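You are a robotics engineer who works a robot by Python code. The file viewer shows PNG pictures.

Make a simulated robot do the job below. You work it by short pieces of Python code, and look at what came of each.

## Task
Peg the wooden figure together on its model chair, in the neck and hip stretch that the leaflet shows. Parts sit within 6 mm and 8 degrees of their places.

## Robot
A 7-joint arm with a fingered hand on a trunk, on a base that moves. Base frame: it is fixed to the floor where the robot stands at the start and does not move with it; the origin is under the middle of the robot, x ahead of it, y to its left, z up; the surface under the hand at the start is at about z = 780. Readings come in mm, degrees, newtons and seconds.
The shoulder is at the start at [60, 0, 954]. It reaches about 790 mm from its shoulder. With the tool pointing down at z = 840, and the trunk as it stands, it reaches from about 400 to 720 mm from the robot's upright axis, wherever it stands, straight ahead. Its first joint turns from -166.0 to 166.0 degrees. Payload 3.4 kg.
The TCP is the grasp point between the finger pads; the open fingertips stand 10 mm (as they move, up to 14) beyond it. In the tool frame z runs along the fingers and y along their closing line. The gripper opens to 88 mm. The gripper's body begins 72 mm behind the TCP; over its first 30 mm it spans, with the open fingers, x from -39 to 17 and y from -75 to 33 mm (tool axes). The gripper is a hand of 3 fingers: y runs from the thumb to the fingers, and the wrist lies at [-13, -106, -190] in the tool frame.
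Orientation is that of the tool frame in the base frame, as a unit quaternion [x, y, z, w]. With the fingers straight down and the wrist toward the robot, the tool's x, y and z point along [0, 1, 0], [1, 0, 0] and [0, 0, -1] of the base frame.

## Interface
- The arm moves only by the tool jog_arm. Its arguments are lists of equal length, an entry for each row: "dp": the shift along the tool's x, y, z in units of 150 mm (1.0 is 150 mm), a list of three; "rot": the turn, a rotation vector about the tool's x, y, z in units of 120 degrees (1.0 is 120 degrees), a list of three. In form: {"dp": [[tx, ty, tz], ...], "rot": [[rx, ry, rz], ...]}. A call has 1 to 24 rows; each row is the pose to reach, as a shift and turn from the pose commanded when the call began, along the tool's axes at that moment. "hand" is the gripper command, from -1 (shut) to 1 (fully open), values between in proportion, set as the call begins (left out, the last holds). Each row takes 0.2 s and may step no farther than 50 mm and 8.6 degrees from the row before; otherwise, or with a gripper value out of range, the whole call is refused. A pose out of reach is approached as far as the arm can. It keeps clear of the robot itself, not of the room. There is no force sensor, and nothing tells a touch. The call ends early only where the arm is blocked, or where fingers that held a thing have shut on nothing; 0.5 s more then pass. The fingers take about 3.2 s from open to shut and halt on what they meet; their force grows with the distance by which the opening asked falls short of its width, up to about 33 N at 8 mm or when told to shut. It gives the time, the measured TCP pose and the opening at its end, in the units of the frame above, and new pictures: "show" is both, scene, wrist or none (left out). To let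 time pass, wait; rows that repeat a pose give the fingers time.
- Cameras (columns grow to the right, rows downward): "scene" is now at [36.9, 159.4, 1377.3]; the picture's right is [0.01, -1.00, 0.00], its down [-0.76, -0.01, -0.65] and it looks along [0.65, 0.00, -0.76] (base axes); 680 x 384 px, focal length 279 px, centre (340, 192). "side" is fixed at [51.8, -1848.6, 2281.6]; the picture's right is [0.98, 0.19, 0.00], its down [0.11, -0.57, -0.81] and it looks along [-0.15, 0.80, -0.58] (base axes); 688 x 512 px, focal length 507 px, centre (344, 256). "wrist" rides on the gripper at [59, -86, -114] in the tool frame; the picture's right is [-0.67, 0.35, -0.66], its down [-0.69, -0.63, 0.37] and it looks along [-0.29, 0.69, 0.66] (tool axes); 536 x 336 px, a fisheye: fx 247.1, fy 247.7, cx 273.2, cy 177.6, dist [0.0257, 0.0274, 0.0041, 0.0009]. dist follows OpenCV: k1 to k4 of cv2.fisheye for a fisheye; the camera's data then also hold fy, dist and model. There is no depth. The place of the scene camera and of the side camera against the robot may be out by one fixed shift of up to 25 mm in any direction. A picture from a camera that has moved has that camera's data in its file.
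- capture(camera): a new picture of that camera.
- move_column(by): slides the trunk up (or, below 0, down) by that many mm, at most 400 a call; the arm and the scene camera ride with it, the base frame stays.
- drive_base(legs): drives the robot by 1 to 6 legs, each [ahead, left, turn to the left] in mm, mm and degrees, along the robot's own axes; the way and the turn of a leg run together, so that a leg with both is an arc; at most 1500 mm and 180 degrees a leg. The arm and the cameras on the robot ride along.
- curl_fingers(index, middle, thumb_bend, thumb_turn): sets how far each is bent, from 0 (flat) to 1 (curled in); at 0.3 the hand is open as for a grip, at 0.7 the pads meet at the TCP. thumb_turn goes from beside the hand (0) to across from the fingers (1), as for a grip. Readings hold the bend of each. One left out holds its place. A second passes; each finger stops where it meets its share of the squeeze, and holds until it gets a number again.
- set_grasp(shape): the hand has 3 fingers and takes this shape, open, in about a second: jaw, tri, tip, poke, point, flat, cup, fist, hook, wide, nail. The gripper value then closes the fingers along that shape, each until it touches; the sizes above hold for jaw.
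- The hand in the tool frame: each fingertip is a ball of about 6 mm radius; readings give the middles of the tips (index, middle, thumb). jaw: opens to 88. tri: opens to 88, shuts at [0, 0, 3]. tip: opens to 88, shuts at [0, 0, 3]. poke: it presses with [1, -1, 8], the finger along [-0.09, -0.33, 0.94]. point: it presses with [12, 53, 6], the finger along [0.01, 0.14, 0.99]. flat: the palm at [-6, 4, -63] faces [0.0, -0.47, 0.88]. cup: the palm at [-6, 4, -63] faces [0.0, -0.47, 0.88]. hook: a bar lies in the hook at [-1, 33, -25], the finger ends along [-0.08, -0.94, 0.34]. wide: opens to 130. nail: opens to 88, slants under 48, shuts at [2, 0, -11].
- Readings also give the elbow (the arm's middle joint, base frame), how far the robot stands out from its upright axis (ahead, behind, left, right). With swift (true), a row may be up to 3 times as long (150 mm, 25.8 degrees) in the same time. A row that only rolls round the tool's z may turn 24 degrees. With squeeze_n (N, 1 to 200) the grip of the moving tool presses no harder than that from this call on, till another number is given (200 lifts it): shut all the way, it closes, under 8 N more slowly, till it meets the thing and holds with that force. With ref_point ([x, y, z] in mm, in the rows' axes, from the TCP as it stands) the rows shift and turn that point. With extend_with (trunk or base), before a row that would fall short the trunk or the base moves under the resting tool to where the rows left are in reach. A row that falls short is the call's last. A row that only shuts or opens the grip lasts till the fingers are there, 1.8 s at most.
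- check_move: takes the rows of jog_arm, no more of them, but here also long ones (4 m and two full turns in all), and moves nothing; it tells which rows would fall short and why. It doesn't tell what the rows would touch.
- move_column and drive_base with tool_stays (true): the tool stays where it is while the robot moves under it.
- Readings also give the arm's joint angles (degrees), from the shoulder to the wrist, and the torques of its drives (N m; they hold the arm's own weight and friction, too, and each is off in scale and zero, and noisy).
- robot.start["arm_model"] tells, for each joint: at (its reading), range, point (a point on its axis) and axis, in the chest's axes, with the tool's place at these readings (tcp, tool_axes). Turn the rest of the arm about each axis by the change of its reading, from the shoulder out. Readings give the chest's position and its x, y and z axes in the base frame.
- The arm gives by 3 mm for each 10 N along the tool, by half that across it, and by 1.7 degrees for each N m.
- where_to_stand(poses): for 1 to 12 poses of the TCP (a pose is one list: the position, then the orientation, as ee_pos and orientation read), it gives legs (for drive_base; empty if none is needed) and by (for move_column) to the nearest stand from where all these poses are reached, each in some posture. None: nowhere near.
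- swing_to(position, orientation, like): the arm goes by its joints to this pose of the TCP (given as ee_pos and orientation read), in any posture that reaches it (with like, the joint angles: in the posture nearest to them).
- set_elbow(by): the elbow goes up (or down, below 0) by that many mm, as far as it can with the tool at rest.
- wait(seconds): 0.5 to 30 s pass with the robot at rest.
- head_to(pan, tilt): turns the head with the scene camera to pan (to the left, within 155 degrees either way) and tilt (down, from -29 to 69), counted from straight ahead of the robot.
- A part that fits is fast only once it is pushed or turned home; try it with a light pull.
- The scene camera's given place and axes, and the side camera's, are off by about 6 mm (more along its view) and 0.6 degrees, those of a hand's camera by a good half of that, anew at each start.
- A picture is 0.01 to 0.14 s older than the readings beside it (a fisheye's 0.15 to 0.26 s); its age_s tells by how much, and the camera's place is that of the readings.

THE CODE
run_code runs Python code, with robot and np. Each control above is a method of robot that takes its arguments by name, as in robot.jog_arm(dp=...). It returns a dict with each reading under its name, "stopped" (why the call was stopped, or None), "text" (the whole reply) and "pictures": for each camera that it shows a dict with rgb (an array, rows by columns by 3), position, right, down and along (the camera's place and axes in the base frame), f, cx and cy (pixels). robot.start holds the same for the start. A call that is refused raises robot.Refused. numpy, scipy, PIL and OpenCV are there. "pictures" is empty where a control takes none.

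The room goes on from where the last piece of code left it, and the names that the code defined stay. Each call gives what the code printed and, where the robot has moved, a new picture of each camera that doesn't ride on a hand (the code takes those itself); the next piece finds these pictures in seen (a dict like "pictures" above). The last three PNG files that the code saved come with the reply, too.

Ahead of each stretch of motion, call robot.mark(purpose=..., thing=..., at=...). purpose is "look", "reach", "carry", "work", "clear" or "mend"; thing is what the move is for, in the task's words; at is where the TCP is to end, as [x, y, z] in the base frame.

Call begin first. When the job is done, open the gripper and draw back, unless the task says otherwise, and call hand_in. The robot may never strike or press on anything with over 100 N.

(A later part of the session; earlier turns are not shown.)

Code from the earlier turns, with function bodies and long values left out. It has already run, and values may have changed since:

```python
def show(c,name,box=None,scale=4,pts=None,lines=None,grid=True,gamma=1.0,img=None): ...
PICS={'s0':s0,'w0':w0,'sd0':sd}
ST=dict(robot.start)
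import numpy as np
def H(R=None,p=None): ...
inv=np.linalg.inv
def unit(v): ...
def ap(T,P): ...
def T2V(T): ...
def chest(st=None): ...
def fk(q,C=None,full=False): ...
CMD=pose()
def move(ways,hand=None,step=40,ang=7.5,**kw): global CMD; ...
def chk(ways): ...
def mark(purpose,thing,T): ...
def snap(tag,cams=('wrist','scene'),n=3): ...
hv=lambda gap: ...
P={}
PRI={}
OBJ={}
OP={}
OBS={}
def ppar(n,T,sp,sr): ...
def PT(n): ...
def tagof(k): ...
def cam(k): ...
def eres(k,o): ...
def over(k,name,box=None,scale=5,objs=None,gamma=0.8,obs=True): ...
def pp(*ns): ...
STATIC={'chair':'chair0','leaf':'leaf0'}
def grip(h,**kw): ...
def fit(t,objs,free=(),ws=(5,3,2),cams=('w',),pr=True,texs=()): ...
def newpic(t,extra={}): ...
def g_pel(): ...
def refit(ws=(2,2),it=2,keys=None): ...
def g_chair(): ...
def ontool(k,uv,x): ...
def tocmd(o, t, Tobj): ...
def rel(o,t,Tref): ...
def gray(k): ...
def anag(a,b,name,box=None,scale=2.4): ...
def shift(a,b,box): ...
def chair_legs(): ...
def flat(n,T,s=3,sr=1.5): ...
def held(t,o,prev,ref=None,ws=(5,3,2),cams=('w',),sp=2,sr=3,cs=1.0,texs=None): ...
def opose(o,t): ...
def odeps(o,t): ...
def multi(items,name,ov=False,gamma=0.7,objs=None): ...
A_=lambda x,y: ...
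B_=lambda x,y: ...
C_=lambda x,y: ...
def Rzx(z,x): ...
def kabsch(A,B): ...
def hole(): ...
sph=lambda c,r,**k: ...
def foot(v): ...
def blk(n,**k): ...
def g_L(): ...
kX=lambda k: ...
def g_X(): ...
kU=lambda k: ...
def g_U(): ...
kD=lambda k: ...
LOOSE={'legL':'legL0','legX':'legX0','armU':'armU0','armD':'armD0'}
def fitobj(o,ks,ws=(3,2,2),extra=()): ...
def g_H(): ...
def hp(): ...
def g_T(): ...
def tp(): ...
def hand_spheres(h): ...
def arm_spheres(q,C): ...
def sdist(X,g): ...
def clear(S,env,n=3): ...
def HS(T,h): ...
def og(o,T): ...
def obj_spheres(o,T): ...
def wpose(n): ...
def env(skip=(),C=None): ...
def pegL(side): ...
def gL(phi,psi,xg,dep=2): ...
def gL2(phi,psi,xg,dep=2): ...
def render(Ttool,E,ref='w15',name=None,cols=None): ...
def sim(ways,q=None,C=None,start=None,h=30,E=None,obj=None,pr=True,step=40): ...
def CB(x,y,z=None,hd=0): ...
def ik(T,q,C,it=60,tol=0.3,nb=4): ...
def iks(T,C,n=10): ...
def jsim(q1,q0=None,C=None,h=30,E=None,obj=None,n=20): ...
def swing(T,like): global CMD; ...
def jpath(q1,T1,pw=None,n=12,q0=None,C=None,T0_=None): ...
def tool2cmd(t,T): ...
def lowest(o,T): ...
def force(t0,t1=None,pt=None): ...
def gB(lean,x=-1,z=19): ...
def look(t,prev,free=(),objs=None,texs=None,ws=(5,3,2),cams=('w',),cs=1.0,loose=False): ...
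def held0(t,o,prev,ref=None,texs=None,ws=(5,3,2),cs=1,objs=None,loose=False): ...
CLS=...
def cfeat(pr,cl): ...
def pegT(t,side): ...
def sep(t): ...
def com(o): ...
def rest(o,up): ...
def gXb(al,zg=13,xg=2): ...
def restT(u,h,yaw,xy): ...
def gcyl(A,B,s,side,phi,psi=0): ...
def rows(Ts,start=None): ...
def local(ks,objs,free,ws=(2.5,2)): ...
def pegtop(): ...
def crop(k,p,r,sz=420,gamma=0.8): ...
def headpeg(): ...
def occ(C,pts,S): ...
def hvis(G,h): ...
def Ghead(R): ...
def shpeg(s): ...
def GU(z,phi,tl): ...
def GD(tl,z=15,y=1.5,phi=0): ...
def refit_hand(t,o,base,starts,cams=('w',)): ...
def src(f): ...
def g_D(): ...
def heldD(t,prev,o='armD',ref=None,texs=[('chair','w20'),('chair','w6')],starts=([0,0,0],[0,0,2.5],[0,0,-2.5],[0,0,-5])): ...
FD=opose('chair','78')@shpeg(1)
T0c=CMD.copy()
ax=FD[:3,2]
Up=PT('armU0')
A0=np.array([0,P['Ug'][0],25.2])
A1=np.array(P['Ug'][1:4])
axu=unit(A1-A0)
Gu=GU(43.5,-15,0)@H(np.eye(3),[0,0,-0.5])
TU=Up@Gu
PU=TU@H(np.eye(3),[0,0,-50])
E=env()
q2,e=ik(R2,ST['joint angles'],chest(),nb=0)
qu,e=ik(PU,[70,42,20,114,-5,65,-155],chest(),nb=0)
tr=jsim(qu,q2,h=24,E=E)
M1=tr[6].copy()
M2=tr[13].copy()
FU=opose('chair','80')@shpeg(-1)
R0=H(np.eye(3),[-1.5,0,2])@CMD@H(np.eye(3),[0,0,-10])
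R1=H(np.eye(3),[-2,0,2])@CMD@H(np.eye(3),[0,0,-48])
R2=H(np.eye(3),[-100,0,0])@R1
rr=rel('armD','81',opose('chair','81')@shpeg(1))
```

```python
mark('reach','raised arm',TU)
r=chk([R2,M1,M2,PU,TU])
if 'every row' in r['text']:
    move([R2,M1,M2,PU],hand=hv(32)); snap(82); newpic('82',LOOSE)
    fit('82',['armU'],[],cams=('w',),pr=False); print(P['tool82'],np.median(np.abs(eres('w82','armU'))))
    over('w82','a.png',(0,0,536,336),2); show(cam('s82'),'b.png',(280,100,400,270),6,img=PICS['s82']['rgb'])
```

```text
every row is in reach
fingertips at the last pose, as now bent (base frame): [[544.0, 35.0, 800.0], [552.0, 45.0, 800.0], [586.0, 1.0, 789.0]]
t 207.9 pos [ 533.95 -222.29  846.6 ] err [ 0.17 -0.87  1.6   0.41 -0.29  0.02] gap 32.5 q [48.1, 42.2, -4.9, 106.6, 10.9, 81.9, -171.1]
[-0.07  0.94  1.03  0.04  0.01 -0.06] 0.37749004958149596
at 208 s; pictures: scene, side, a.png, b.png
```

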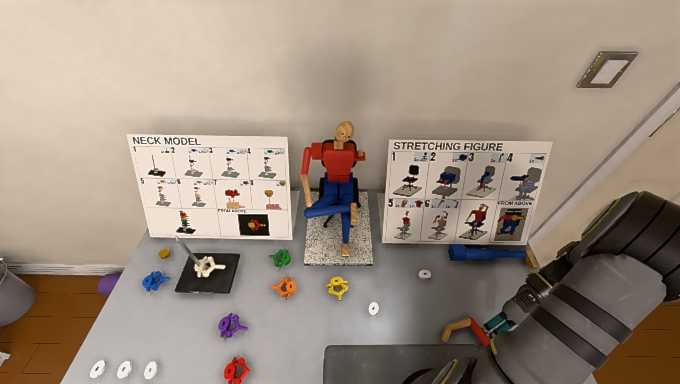

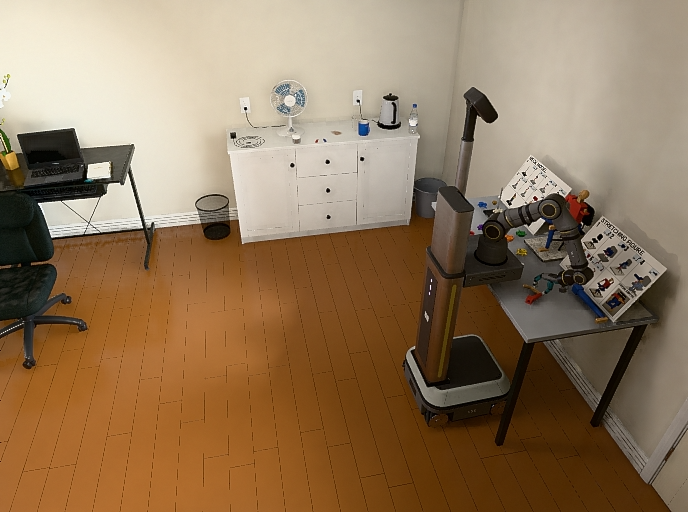

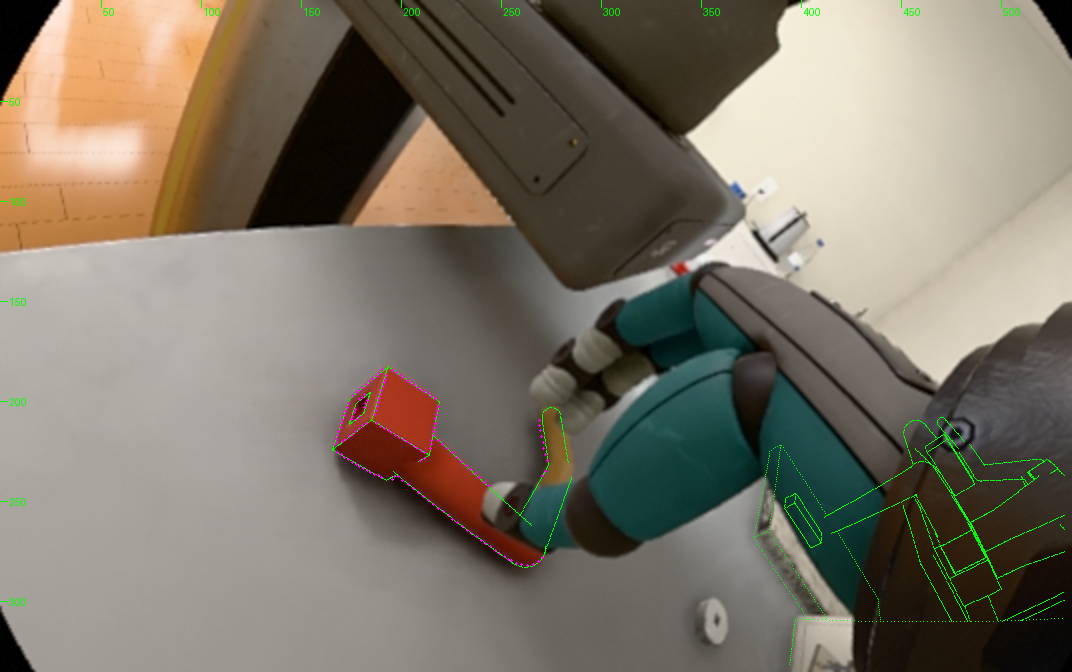

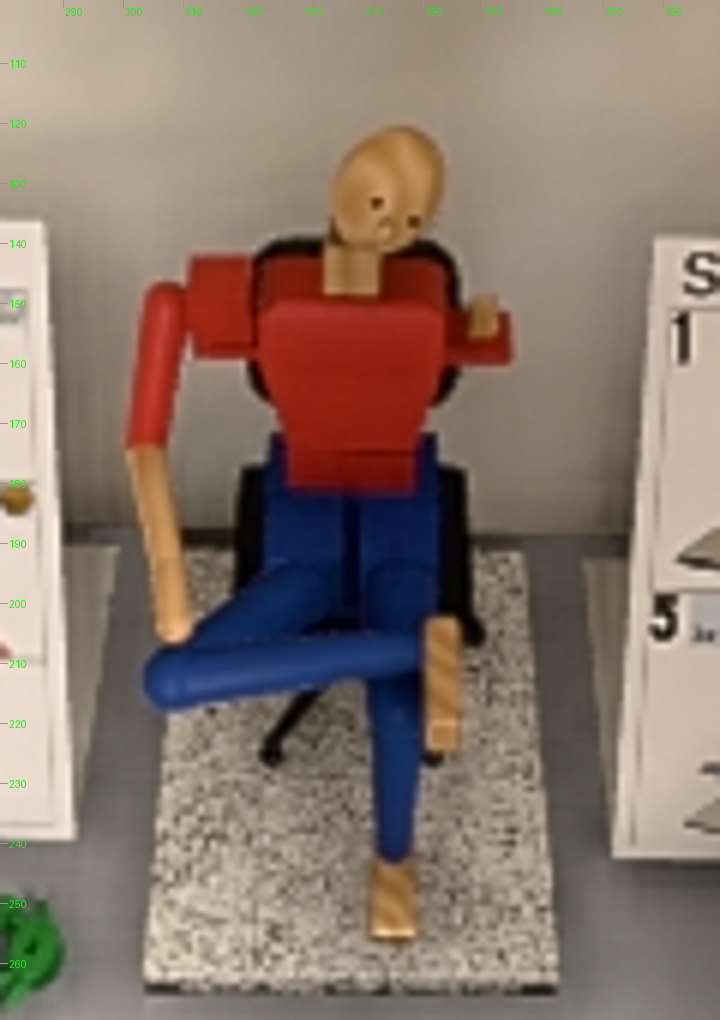

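```python
TUc=tool2cmd('82',TU@H(np.eye(3),[0,0,-0.6]))
r=chk([TUc])
if 'every row' in r['text']:
    move([(TUc@H(np.eye(3),[0,0,-18]),16),(TUc,7)]); snap(83); newpic('83',LOOSE)
    fit('83',['armU'],[],cams=('w',),pr=False); dd=T2V(inv(TU)@PT('tool83')); print(dd,np.median(np.abs(eres('w83','armU'))),force('82'))
    over('w83','a.png',(150,100,400,336),4,objs=['armU'])
    if np.abs(dd[:3]).max()<1.8:
        grip(-1,squeeze_n=25); snap(84); newpic('84',{'armU':'h_armU84'}); ppar('h_armU84',inv(PT('tool83'))@Up,2,4)
        fit('84',['armU'],['h_armU84'],cams=('w',),pr=False); print(P['h_armU84'])
        over('w84','b.png',(150,100,400,336),4,objs=['armU'])
```

```text
every row is in reach
fingertips at the last pose, as now bent (base frame): [[547.0, 29.0, 798.0], [557.0, 39.0, 797.0], [583.0, 3.0, 789.0]]
t 209.6 pos [ 525.11 -213.87  795.8 ] err [ 0.09 -0.08  1.03  0.18 -0.11  0.02] gap 32.5 q [58.2, 49.9, 6.4, 106.2, 3.4, 73.8, -165.1]
[ 0.86  0.53 -0.72  0.12  0.33  0.03] 0.5130441964591563 [-0.11 -1.    0.68]
t 211.3 stopped None gap 11.4 tips [[9.4, 8.6, 2.7], [-8.2, 10.2, 4.0], [-1.8, -16.3, 1.7]] err [-0.17 -0.18  0.83  0.29  0.    0.02]
[ 1.01 -5.12 -2.55  1.16 -0.18 -3.93]
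at 211 s; pictures: scene, side, a.png, b.png
```

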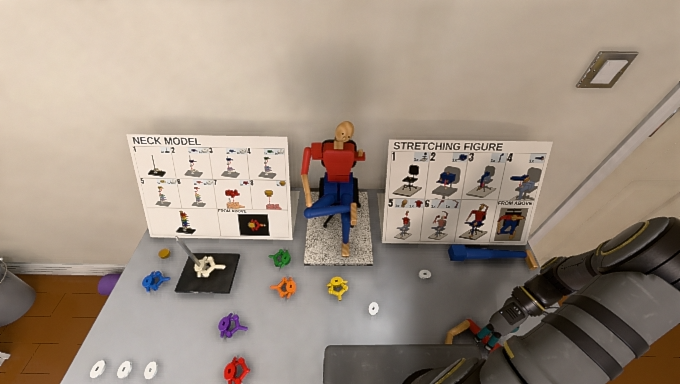

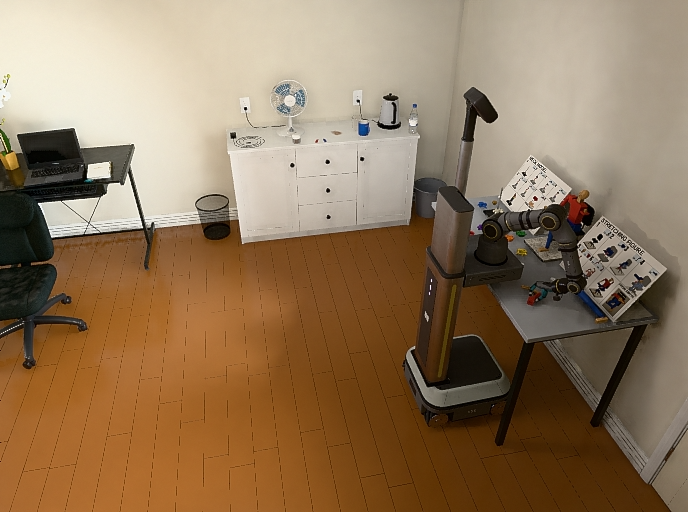

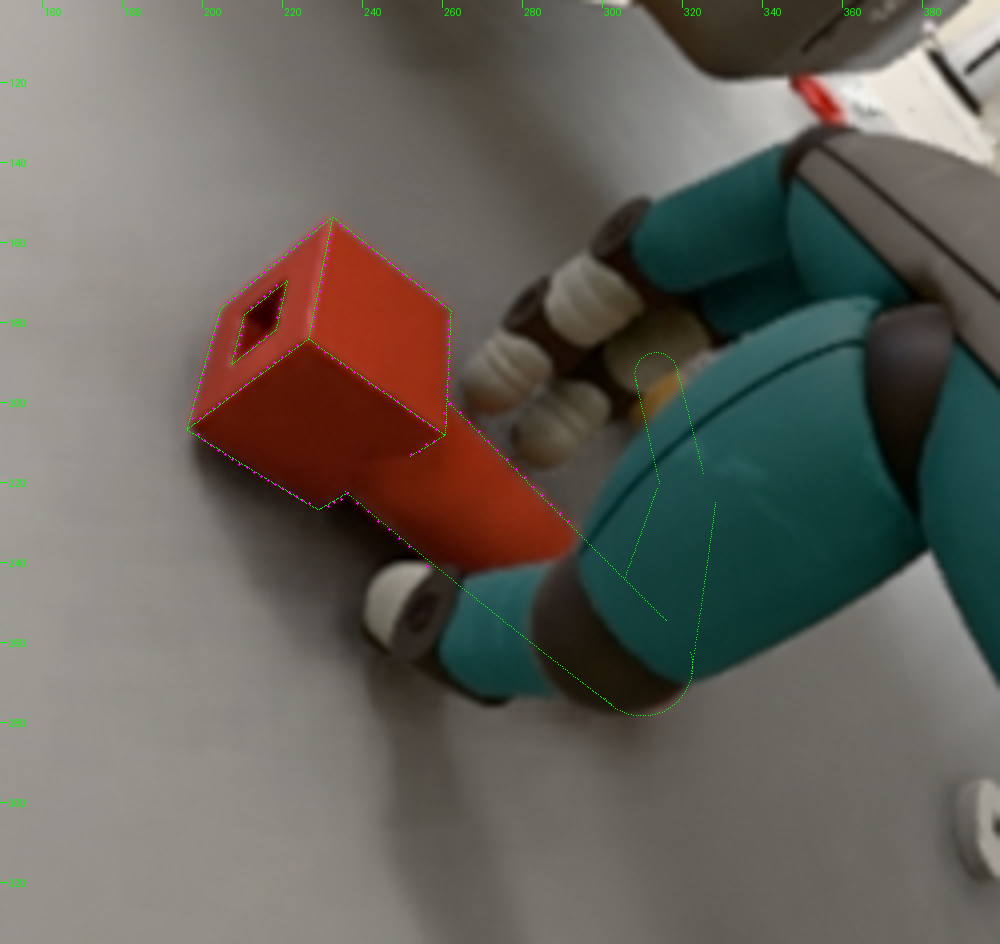

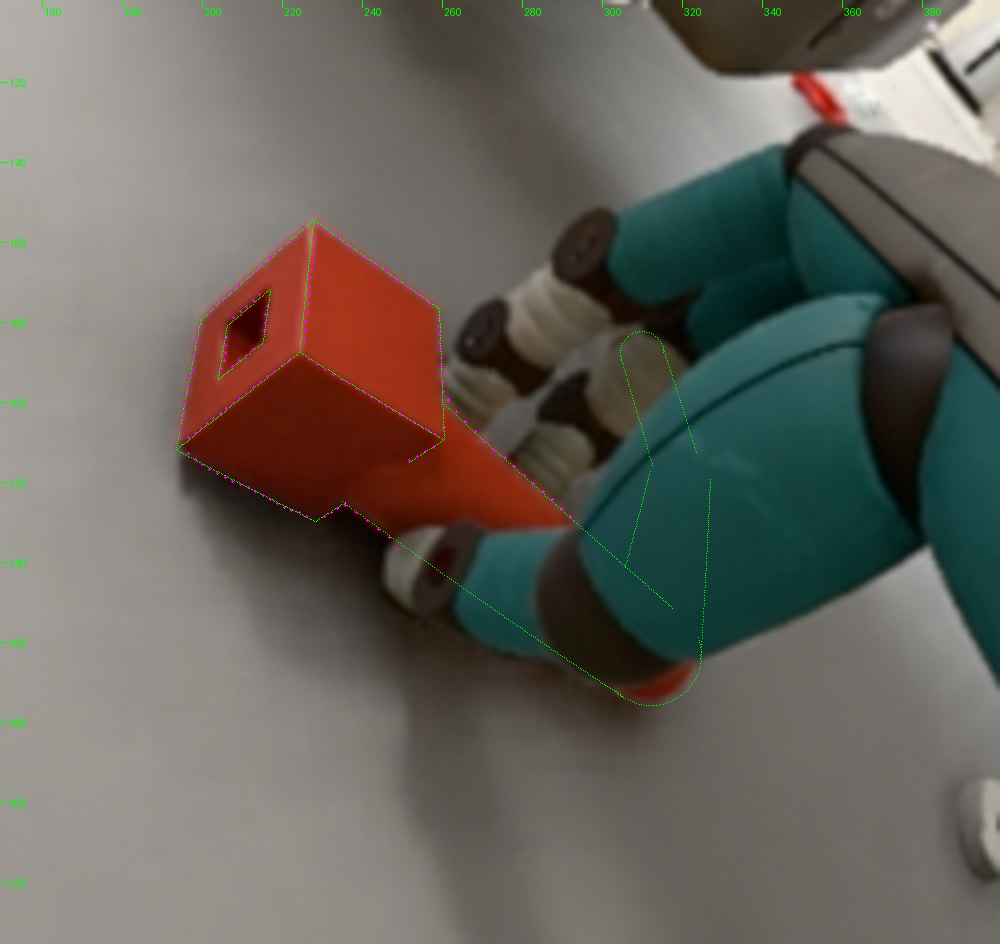

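```python
gu=inv(PT('h_armU84')); FU=opose('chair','72')@shpeg(-1); E=env(('armU',))
print(ap(PT('h_armU84'),A0+axu*19))
La=H(np.eye(3),[3,-3,35])@CMD; Lb=H(np.eye(3),[35,-10,110])@CMD; U1=H(np.eye(3),[-65,-18,42])@FU@gu
qa,_=ik(Lb,ST['joint angles'],chest(),nb=0); q1,e=ik(U1,[25,20,12,133,-62,-82,-57],chest(),nb=0); print(qa.round(),q1.round(),U1[:3,3])
tr=jsim(q1,qa,h=14,E=E,obj=('armU',inv(gu)))
W=jpath(q1,U1,[1,0.6,1,1.8,1,1,1],q0=qa,T0_=Lb); print(len(W),[w[:3,3].round().tolist() for w in W[::3]])
q=sim([(La,12),Lb]+W,h=14,E=E,obj=('armU',inv(gu)))
U2=H(np.eye(3),[0,-3,24])@FU@gu
sim([U2,H(np.eye(3),[0,0,19])@FU@gu,FU@gu],q=q,start=U1,h=14,E=E,obj=('armU',inv(gu)),step=5)
r=chk([La,Lb]+W[1:7:2]+W[7:17]+W[17:-1:2]+[U1,U2,FU@gu])
```

```text
[-0.78 -3.62  1.6 ]
[  57.   35.    9.  104.    6.   90. -161.] [ 25.  19.  14. 131. -59. -86. -54.] [ 831.71   44.11 1109.23]
[[560.0, -224.0, 905.0], [617.0, -290.0, 854.0], [727.0, -319.0, 868.0], [842.0, -257.0, 931.0], [893.0, -113.0, 1018.0], [832.0, 44.0, 1109.0]]
    [((-21.3, 7, 86), ('obj', 'straight')), ((-8.6, 13, 73), ('obj', 'leaf')), ((-7.0, 14, 0), ('hand', 'leaf')), ((1.6, 6, 91), ('obj', 'table')), ((28.0, 8, 17), ('hand', 'straight')), ((28.6, 19, 90), ('obj', 'head')), ((41.6, 15, 90), ('obj', 'wall'))]
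29 [[569.0, -238.0, 896.0], [605.0, -284.0, 880.0], [660.0, -327.0, 883.0], [730.0, -350.0, 907.0], [806.0, -338.0, 946.0], [869.0, -286.0, 991.0], [905.0, -207.0, 1031.0], [909.0, -118.0, 1062.0], [885.0, -33.0, 1087.0], [838.0, 37.0, 1107.0]]
rows 35 err 0.1 jump 10.2 q [ 12.  18.   0. 131. -57. -89. -52.] lo [  12.   18.   -1.  104.  -57.  -89. -165.] hi [ 65.  50.  32. 131.   6.  90. -52.]
    [((-7.2, 21, 75), ('obj', 'leaf')), ((-1.7, 23, 3), ('hand', 'leaf')), ((2.0, 14, 90), ('obj', 'straight')), ((11.2, 0, 29), ('obj', 'table')), ((13.8, 0, 28), ('hand', 'table')), ((19.1, 24, 91), ('obj', 'wall')), ((34.3, 31, 90), ('obj', 'head'))]
rows 20 err 0.0 jump 1.2 q [  7.  35.   0. 115. -53. -87. -53.] lo [  7.  18.   0. 115. -57. -89. -53.] hi [ 12.  35.   0. 131. -53. -85. -50.]
    [((-0.1, 19, 60), ('obj', 'torso')), ((3.6, 19, 86), ('obj', 'head')), ((4.0, 15, 3), ('hand', 'head')), ((13.3, 19, 2), ('hand', 'torso')), ((37.7, 19, 9), ('obj', 'chair'))]
every row is in reach
fingertips at the last pose, as now bent (base frame): [[790.0, 431.0, 1062.0], [792.0, 429.0, 1080.0], [806.0, 410.0, 1066.0]]
at 211 s; pictures: scene, side
```

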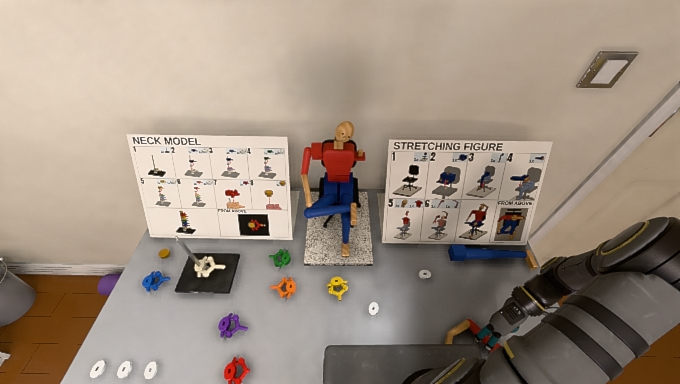

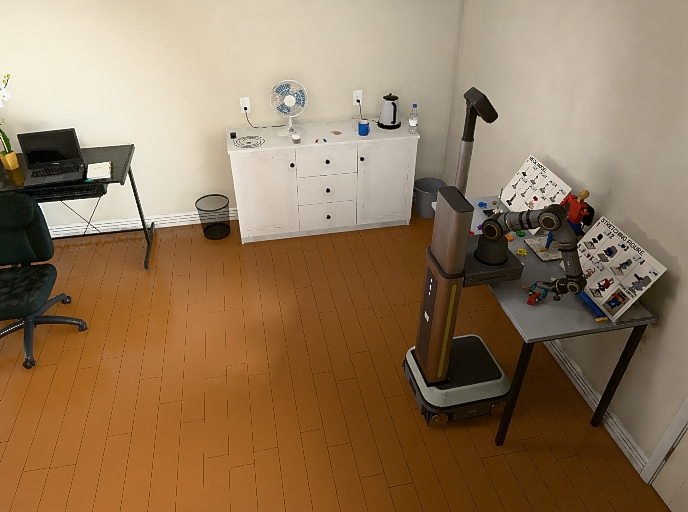

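```python
qa=np.array([58,22,8,104,4,80,-156.]); Lb=fk(qa,chest()); print(Lb[:3,3])
qm=np.array([58,12,6,118,-42,-50,-82.]); Tm=fk(qm,chest())
W1=jpath(qm,Tm,None,q0=qa,T0_=Lb); W2=jpath(q1,U1,[1.2,1,1,0.7,1,0.7,1],q0=qm,T0_=Tm); W=W1+W2
print(len(W1),len(W2),[w[:3,3].round().tolist() for w in W[::3]])
q=sim([(La,12),Lb]+W,h=14,E=E,obj=('armU',inv(gu)))
best={}
for T in W:
    for nm,S_ in (('h',HS(T,14)),('o',obj_spheres('armU',T@inv(gu)))):
        for d,k,j in clear(S_,E,4): best[(nm,k)]=min(best.get((nm,k),999),d)
print(sorted((v,k) for k,v in best.items())[:6])
r=chk([La,Lb]+W1[1:7:2]+W1[7:17]+W1[17:-1:2]+[Tm]+W2[2:-1:4]+[U1,U2,FU@gu])
```

```text
[ 582.23 -291.43  952.58]
19 13 [[586.0, -311.0, 947.0], [604.0, -374.0, 943.0], [632.0, -431.0, 962.0], [670.0, -471.0, 1001.0], [714.0, -483.0, 1056.0], [753.0, -463.0, 1114.0], [779.0, -421.0, 1163.0], [828.0, -320.0, 1146.0], [856.0, -208.0, 1134.0], [859.0, -93.0, 1123.0], [839.0, 19.0, 1112.0]]
rows 39 err 0.1 jump 9.7 q [ 13.  18.   1. 131. -57. -89. -52.] lo [  13.   12.   -1.  104.  -57.  -89. -165.] hi [ 72.  50.  22. 131.   5.  80. -52.]
    [((11.2, 0, 29), ('obj', 'table')), ((13.8, 0, 28), ('hand', 'table'))]
[(48.8, ('o', 'head')), (49.5, ('o', 'torso')), (58.2, ('h', 'head')), (60.6, ('o', 'leaf')), (84.0, ('o', 'straight')), (86.6, ('h', 'torso'))]
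every row is in reach
fingertips at the last pose, as now bent (base frame): [[790.0, 431.0, 1062.0], [792.0, 429.0, 1080.0], [806.0, 410.0, 1066.0]]
at 211 s; pictures: scene, side
```

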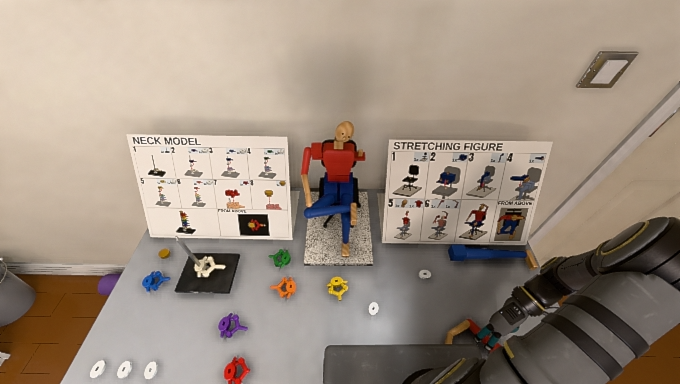

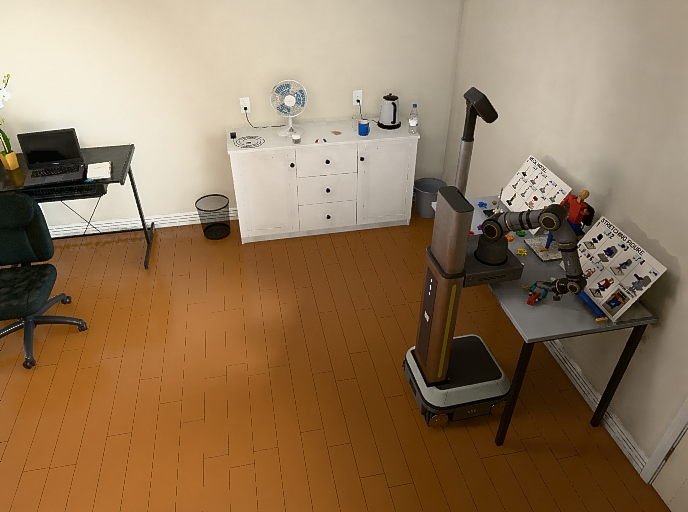

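```python
qa=np.array([54,20,8,108,4,78,-156.]); Lb=fk(qa,chest())
qm=np.array([44,6,8,128,-44,-52,-80.]); Tm=fk(qm,chest())
W1=jpath(qm,Tm,None,q0=qa,T0_=Lb); W2=jpath(q1,U1,[1,1,1,0.7,1,0.8,1],q0=qm,T0_=Tm); W=W1+W2
print(len(W1),len(W2),[w[:3,3].round().tolist() for w in W[::3]])
q=sim([(La,12),Lb]+W,h=14,E=E,obj=('armU',inv(gu)))
best={}
for T in W:
    for nm,S_ in (('h',HS(T,14)),('o',obj_spheres('armU',T@inv(gu)))):
        for d,k,j in clear(S_,E,4): best[(nm,k)]=min(best.get((nm,k),999),d)
print(sorted((v,k) for k,v in best.items())[:6])
r=chk([La,Lb]+W1[1:7:2]+W1[7:17]+W1[17:-1:2]+[Tm]+W2[2:-1:4]+[U1,U2,FU@gu])
if 'every row' in r['text'] and min(best.values())>35:
    mark('carry','raised arm onto the torso',FU@gu)
    move([(La,12),Lb]); snap(85); newpic('85',{'armU':'h_armU85'}); ppar('h_armU85',PT('h_armU84'),2,4)
    fit('85',['armU'],['h_armU85'],cams=('w',),pr=False); print(P['h_armU85'],ST['fingertips'])
    over('w85','a.png',(150,100,400,336),4,objs=['armU'])
```

```text
19 10 [[597.0, -284.0, 941.0], [628.0, -337.0, 938.0], [673.0, -377.0, 958.0], [729.0, -391.0, 998.0], [783.0, -371.0, 1049.0], [823.0, -322.0, 1101.0], [839.0, -262.0, 1142.0], [863.0, -155.0, 1132.0], [859.0, -53.0, 1122.0], [833.0, 42.0, 1110.0]]
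rows 36 err 0.1 jump 13.2 q [ 12.  18.   0. 131. -57. -89. -52.] lo [  12.    6.   -1.  106.  -57.  -89. -165.] hi [ 65.  50.  25. 131.   5.  78. -52.]
    [((11.2, 0, 29), ('obj', 'table')), ((13.8, 0, 28), ('hand', 'table')), ((39.1, 20, 90), ('obj', 'leaf'))]
[(39.1, ('o', 'leaf')), (48.8, ('o', 'head')), (49.5, ('o', 'torso')), (58.2, ('h', 'head')), (65.5, ('o', 'straight')), (79.1, ('o', 'wall'))]
every row is in reach
fingertips at the last pose, as now bent (base frame): [[790.0, 431.0, 1062.0], [792.0, 429.0, 1080.0], [806.0, 410.0, 1066.0]]
t 213.4 pos [ 590.69 -267.7   949.3 ] err [ 0.8  -1.2   1.81  0.16  0.06  0.24] gap 11.2 q [58.6, 20.4, 13.2, 107.5, 2.4, 78.5, -154.7]
[ 0.57  5.23  2.11  0.52 -0.79  5.75] [[6.9, 9.1, 3.0], [-6.3, 9.4, 3.1], [4.9, -15.8, 2.3]]
at 213 s; pictures: scene, side, a.png
```

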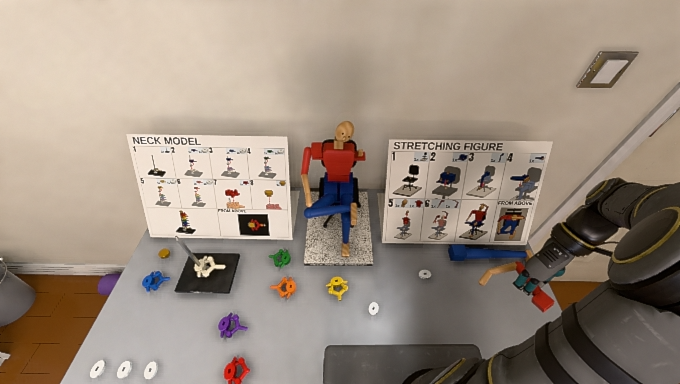

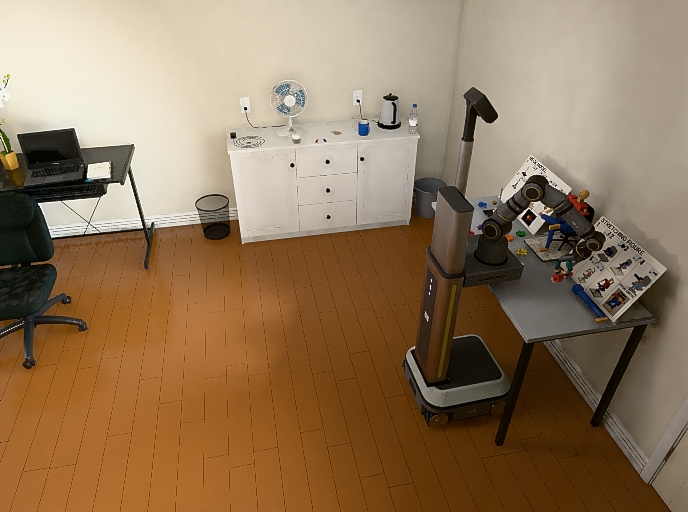

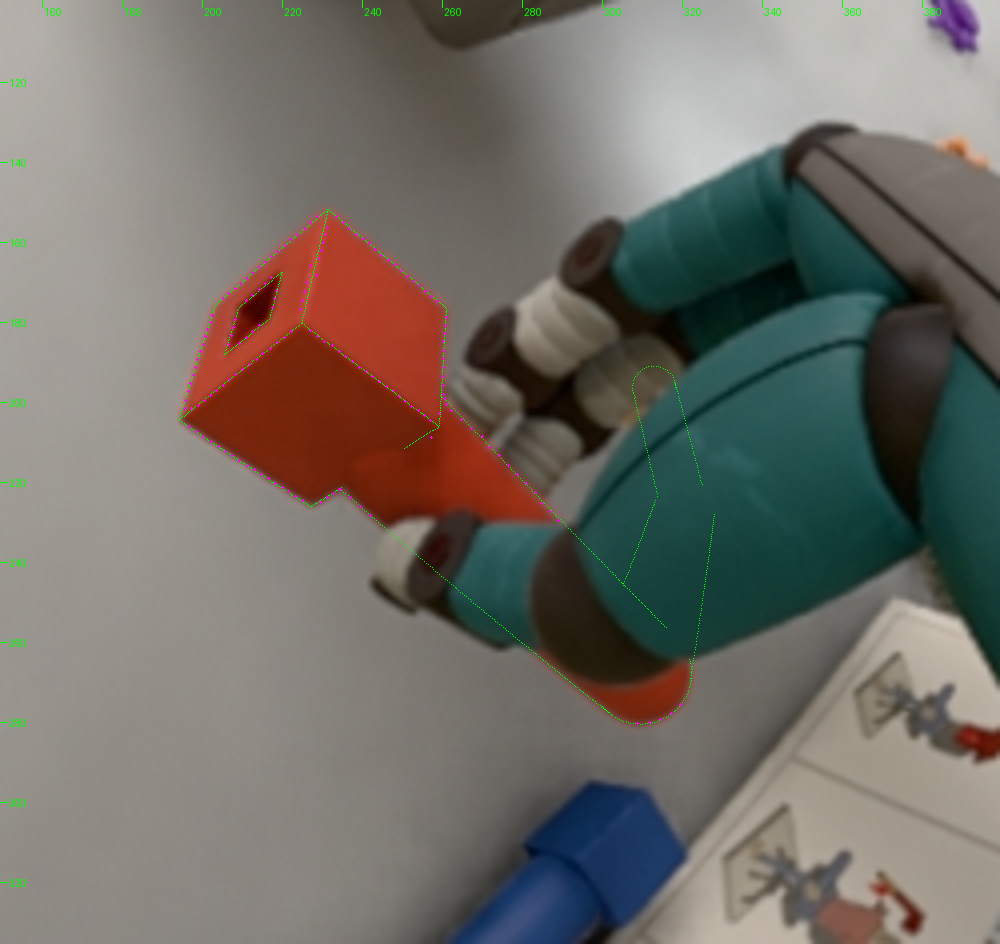

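```python
r=move(W,squeeze_n=13); snap(86); print(ST['fingertips'])
OP[('chair','85')]='chair72'
heldD('86','85',o='armU',ref=shpeg(-1),texs=[('chair','w20')],starts=([0,0,0],[0,0,3],[0,0,-3],[0,0,-6]))
over('w86','a.png',(80,0,420,336),3); over('s86','b.png',(300,90,420,210),8)
```

```text
t 220.2 pos [ 832.04   42.56 1110.6 ] err [ 0.34 -1.56  1.37 -0.01  0.18  0.01] gap 13.0 q [62.3, 28.9, 53.0, 130.8, -68.4, -72.4, -59.8]
[[4.1, 11.2, 2.4], [-8.9, 9.8, 2.5], [-0.6, -16.2, 2.2]]
rel [-63.88 -15.97  46.55   6.7    1.96  -1.27] slip [-2.01  0.49  0.75  0.39  0.17  0.83] tool [-0.21 -1.89  0.4 ] chair [902.73 123.36   0.21] {'w86armU': 0.26, 'w86chair': 0.95, 'w86leaf': 0.39, 'w86pelvis': 0.66, 'w86legL': 1.18, 'w86legX': 1.69, 'w86torso': 0.74, 'w86head': 0.83, 'w86armD': 0.58, 's86armU': 0.32, 's86chair': 0.2, 's86leaf': 0.15, 's86pelvis': 0.84, 's86legL': 0.46, 's86legX': 0.66, 's86torso': 0.69, 's86head': 0.79, 's86armD': 0.37}
at 220 s; pictures: scene, side, a.png, b.png
```

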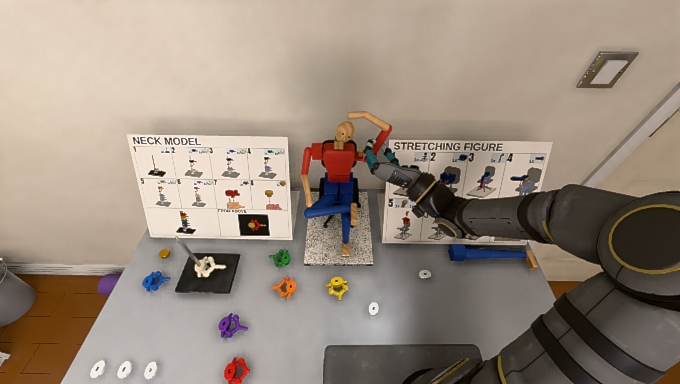

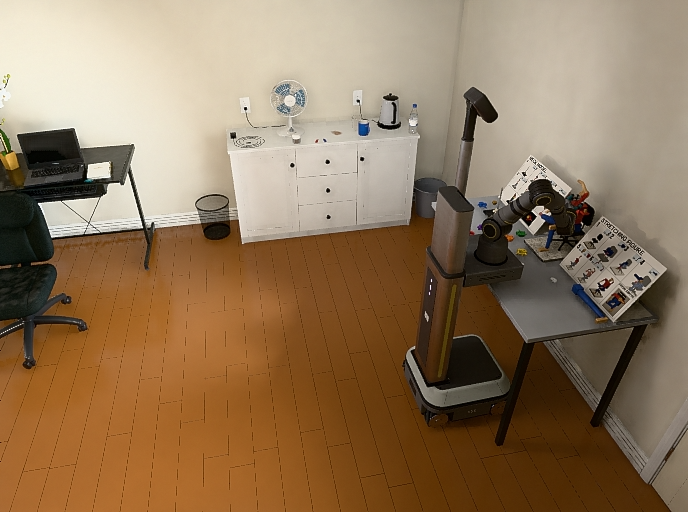

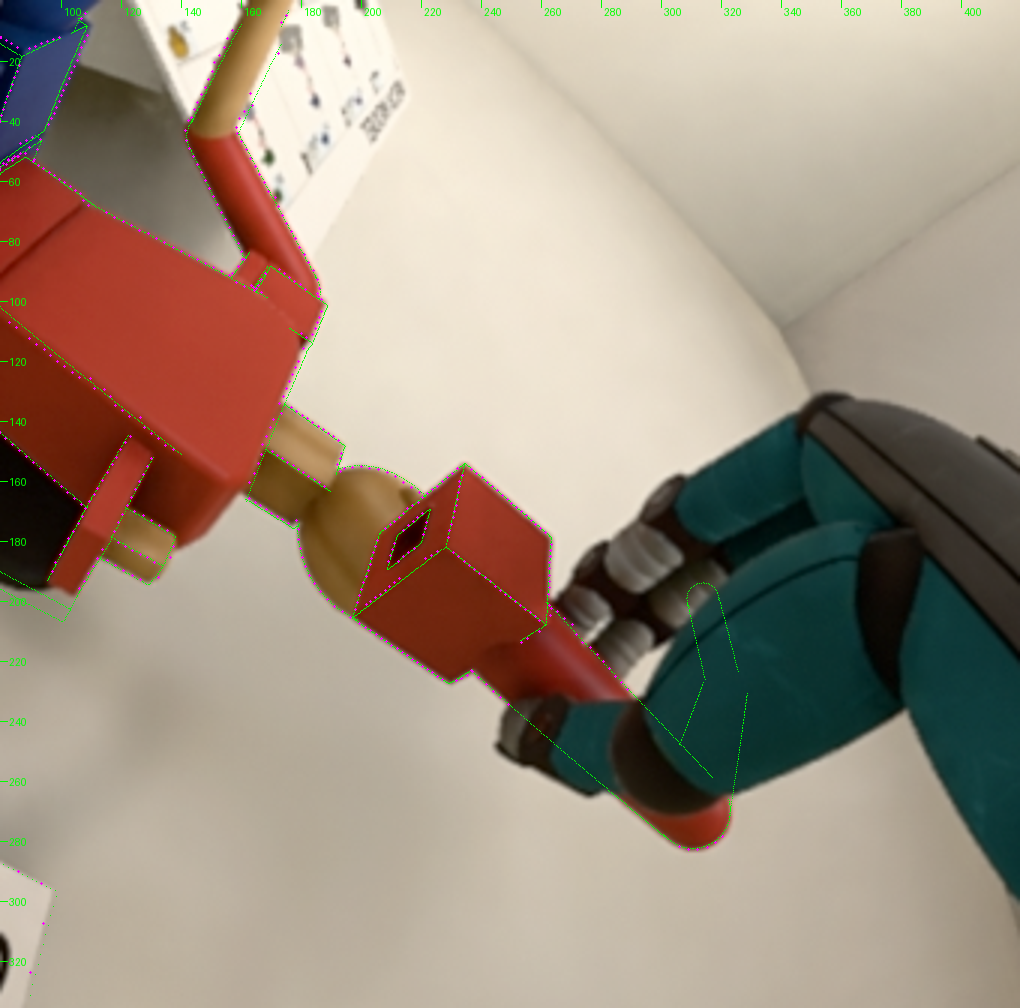

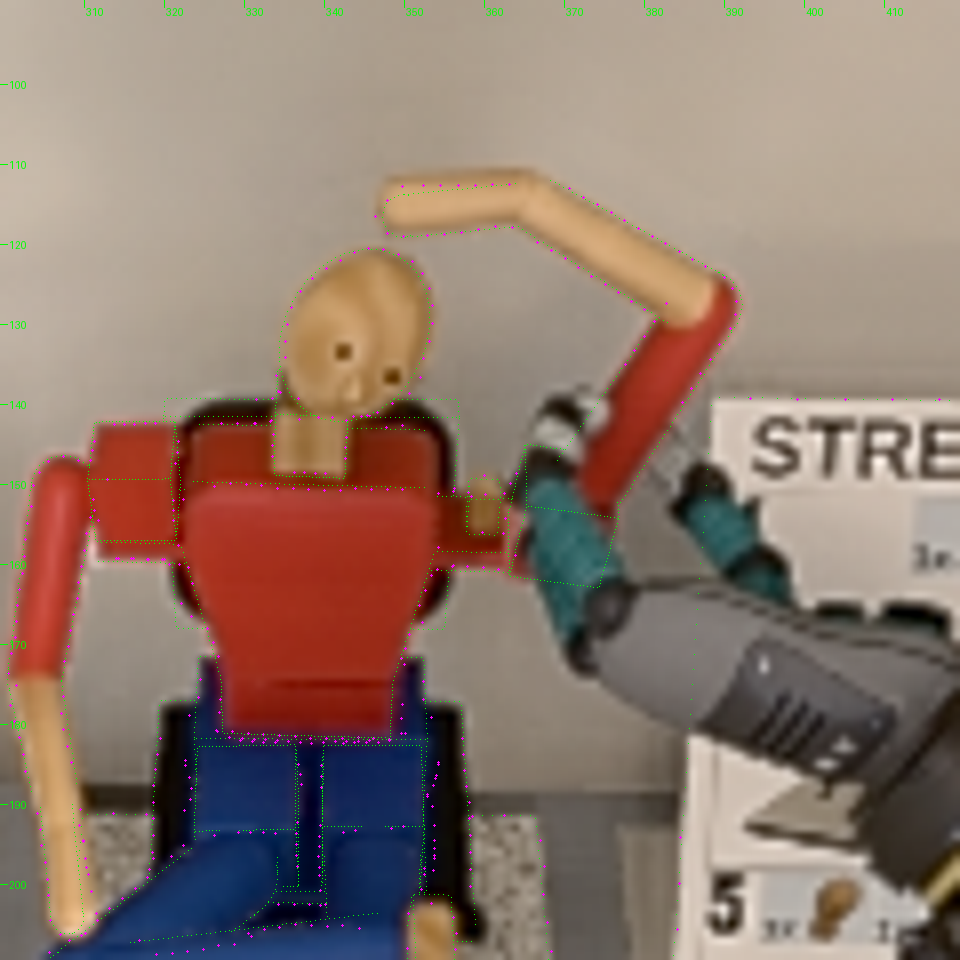

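```python
for o in ('torso','head','armD'):
    ppar('m_%s2'%o,PT(STATIC[o]),[1,1,0.5] if o!='torso' else [0.7,0.7,0.3],[1,1,2.5] if o!='torso' else [0.5,0.5,2.5]); STATIC[o]='m_%s2'%o; OP[(o,'86')]=STATIC[o]
def shpeg(s): return PT(STATIC['torso'])@H(np.eye(3),[0,s*P['tor'][13],P['tor'][11]])
def headpeg(): return PT(STATIC['torso'])@H(np.eye(3),[0,0,P['tor'][8]])
flat('chair86',opose('chair','72'),0.3,0.15)
for i in range(2): fit('86',['armU']+list(STATIC),['h_armU86','chair86','m_torso2','m_head2','m_armD2'],ws=(3,2),cams=('w','s'),pr=False)
pp('m_torso','m_torso2','m_head2','m_armD2','chair86'); print(P['tool86'])
print(rel('armU','86',opose('chair','86')@shpeg(-1)),{k+oo:round(float(np.median(np.abs(eres(k,oo)))),2) for k,oo in OBS if tagof(k)=='86'})
over('w86','a.png',(20,0,300,230),4)
FU=opose('chair','86')@shpeg(-1); E=env(('armU',)); gu=inv(PT('h_armU86'))
for d in ([-20,-8,30],[0,-5,26],[0,-1.5,22],[0,0,19],[0,0,10],[0,0,0]):
    T=FU@H(np.eye(3),d); print(d,clear(HS(T@gu,11)[:28],E,2),clear(obj_spheres('armU',T),{k:E[k] for k in ('head',)},1))
```

```text
m_torso [-1.8   1.05 41.13  0.2   0.57 -1.94] +- [0.14 0.17 0.29 0.13 0.12 0.11]
m_torso2 [-2.3  -1.94 40.01 -1.17  0.79 -0.89] +- [0.2  0.19 0.12 0.12 0.17 0.17]
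m_head2 [ -0.09   1.18 149.27   2.74  -0.21  -0.58] +- [0.36 0.38 0.2  0.46 0.46 0.53]
m_armD2 [  0.82  55.75 122.65  -1.15  -1.86  -0.21] +- [0.29 0.32 0.19 0.36 0.28 0.38]
chair86 [902.59 123.66 901.49   0.17   0.01  -0.23] +- [0.24 0.17 0.09 0.04 0.05 0.09]
[ 0.56 -1.66  0.71 -0.2   0.03 -0.13]
[-63.81 -15.62  45.98   7.73   1.35  -1.59] {'w86armU': 0.29, 'w86chair': 0.85, 'w86leaf': 0.24, 'w86pelvis': 0.99, 'w86legL': 0.74, 'w86legX': 1.1, 'w86torso': 0.48, 'w86head': 0.5, 'w86armD': 0.33, 's86armU': 0.44, 's86chair': 0.17, 's86leaf': 0.19, 's86pelvis': 0.87, 's86legL': 0.37, 's86legX': 0.67, 's86torso': 0.59, 's86head': 0.38, 's86armD': 0.38}
[-20, -8, 30] [(21.7, 'head', 2), (49.8, 'torso', 0)] [(20.5, 'head', 29)]
[0, -5, 26] [(9.4, 'head', 3), (37.2, 'torso', 3)] [(19.8, 'head', 32)]
[0, -1.5, 22] [(7.8, 'head', 17), (32.0, 'torso', 3)] [(19.3, 'head', 32)]
[0, 0, 19] [(6.6, 'head', 17), (28.4, 'torso', 2)] [(20.2, 'head', 32)]
[0, 0, 10] [(8.3, 'head', 17), (19.2, 'torso', 3)] [(13.5, 'head', 86)]
[0, 0, 0] [(9.3, 'torso', 3), (12.0, 'head', 17)] [(3.7, 'head', 85)]
at 220 s; pictures: a.png
```

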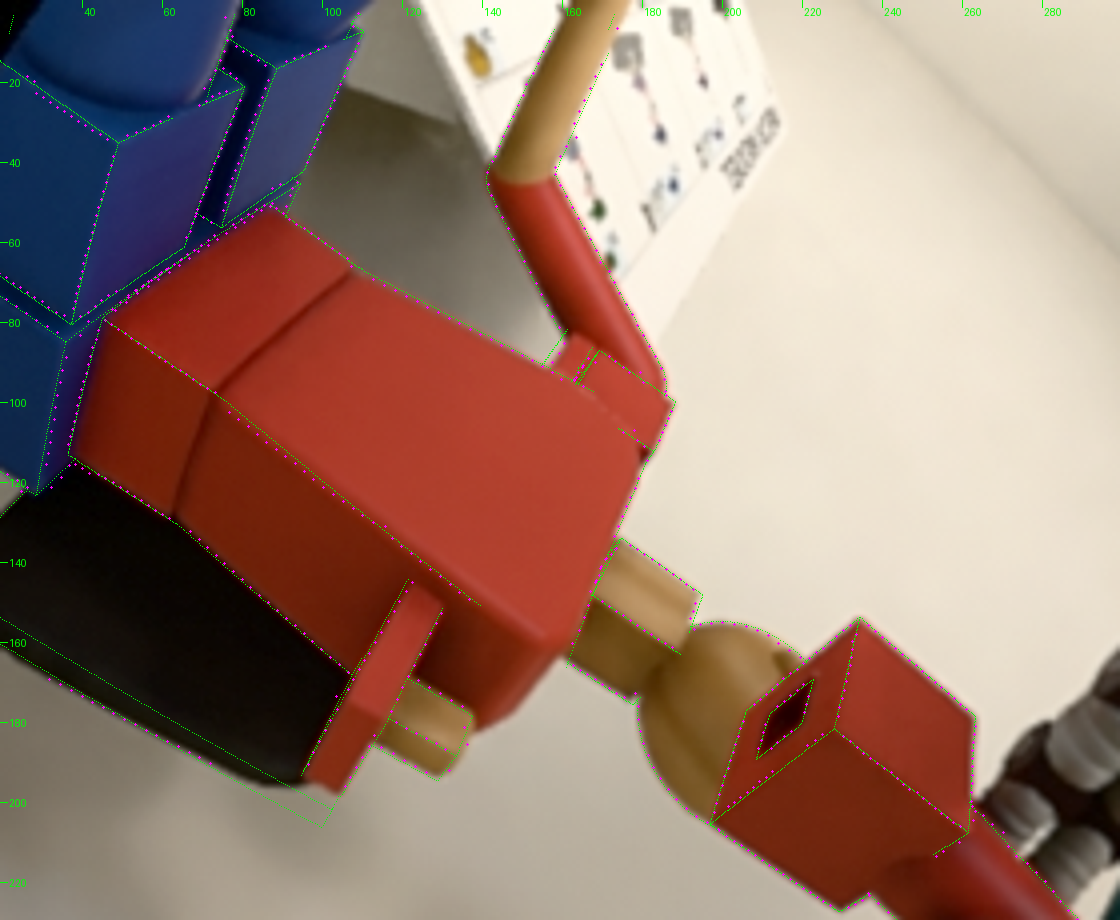

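```python
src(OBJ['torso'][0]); print(OBJ['torso'][1],P['peg'],PRI['peg'],P['tor'],PRI['toff']); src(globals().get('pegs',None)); 
for g in og('torso',np.eye(4)): print({k:(v.round(1).tolist() if k=='V' else v) for k,v in g.items()})
print(CLS)
```

```text
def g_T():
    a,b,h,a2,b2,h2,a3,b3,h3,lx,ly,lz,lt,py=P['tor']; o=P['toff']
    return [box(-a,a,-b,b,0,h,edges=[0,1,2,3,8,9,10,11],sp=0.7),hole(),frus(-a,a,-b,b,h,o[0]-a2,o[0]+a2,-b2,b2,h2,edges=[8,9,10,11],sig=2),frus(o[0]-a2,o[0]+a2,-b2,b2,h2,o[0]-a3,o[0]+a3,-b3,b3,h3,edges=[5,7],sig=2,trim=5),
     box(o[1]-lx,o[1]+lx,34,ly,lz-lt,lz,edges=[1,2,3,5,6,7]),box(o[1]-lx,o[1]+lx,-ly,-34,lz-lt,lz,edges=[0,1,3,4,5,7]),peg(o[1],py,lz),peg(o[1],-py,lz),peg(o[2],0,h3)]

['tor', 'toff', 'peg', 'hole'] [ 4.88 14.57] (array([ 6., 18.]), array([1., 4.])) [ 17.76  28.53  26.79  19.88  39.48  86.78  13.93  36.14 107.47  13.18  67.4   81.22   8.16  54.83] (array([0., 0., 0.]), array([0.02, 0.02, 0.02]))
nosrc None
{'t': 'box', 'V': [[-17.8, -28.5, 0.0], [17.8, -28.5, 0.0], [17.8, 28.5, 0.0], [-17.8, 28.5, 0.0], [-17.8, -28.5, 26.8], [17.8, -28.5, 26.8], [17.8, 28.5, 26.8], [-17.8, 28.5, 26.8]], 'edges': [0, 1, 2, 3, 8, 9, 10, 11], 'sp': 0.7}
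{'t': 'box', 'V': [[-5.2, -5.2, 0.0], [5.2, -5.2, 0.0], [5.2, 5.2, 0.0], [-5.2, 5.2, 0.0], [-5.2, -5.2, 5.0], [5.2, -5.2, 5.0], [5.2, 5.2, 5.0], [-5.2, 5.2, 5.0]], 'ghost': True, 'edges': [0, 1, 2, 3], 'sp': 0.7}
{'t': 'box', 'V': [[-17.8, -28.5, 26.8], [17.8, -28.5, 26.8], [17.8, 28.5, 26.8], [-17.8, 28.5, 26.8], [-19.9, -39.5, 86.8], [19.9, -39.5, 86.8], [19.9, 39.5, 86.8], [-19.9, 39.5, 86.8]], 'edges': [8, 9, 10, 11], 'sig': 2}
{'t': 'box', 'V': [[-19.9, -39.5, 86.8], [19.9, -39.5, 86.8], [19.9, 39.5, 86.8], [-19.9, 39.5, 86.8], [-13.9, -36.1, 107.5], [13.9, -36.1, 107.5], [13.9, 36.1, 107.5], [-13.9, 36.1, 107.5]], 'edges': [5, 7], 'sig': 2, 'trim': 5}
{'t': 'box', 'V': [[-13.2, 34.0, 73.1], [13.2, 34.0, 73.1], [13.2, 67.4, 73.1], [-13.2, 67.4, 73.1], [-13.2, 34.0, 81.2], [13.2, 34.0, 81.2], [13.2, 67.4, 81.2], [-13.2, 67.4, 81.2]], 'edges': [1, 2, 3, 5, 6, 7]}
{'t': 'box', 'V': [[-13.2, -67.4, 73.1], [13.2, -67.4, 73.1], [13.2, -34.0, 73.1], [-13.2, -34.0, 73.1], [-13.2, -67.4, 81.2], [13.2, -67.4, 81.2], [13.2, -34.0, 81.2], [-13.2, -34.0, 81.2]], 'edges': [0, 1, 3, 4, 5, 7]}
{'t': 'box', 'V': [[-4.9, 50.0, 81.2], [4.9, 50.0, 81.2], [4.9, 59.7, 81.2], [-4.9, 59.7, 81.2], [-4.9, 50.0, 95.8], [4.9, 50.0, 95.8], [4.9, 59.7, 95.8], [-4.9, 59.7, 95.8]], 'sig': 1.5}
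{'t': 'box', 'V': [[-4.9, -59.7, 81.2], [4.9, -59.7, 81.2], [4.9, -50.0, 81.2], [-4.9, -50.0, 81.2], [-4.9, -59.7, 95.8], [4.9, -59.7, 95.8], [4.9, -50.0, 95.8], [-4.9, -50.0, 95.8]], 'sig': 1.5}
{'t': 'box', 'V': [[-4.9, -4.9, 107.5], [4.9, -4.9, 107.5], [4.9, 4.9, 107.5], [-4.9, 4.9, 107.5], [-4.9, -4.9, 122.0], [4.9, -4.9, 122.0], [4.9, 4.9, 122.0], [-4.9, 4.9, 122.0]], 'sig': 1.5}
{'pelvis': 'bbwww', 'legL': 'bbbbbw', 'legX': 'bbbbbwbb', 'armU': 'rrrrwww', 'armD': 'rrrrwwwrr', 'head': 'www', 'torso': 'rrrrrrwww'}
at 220 s; pictures: none, as the robot has not moved
```

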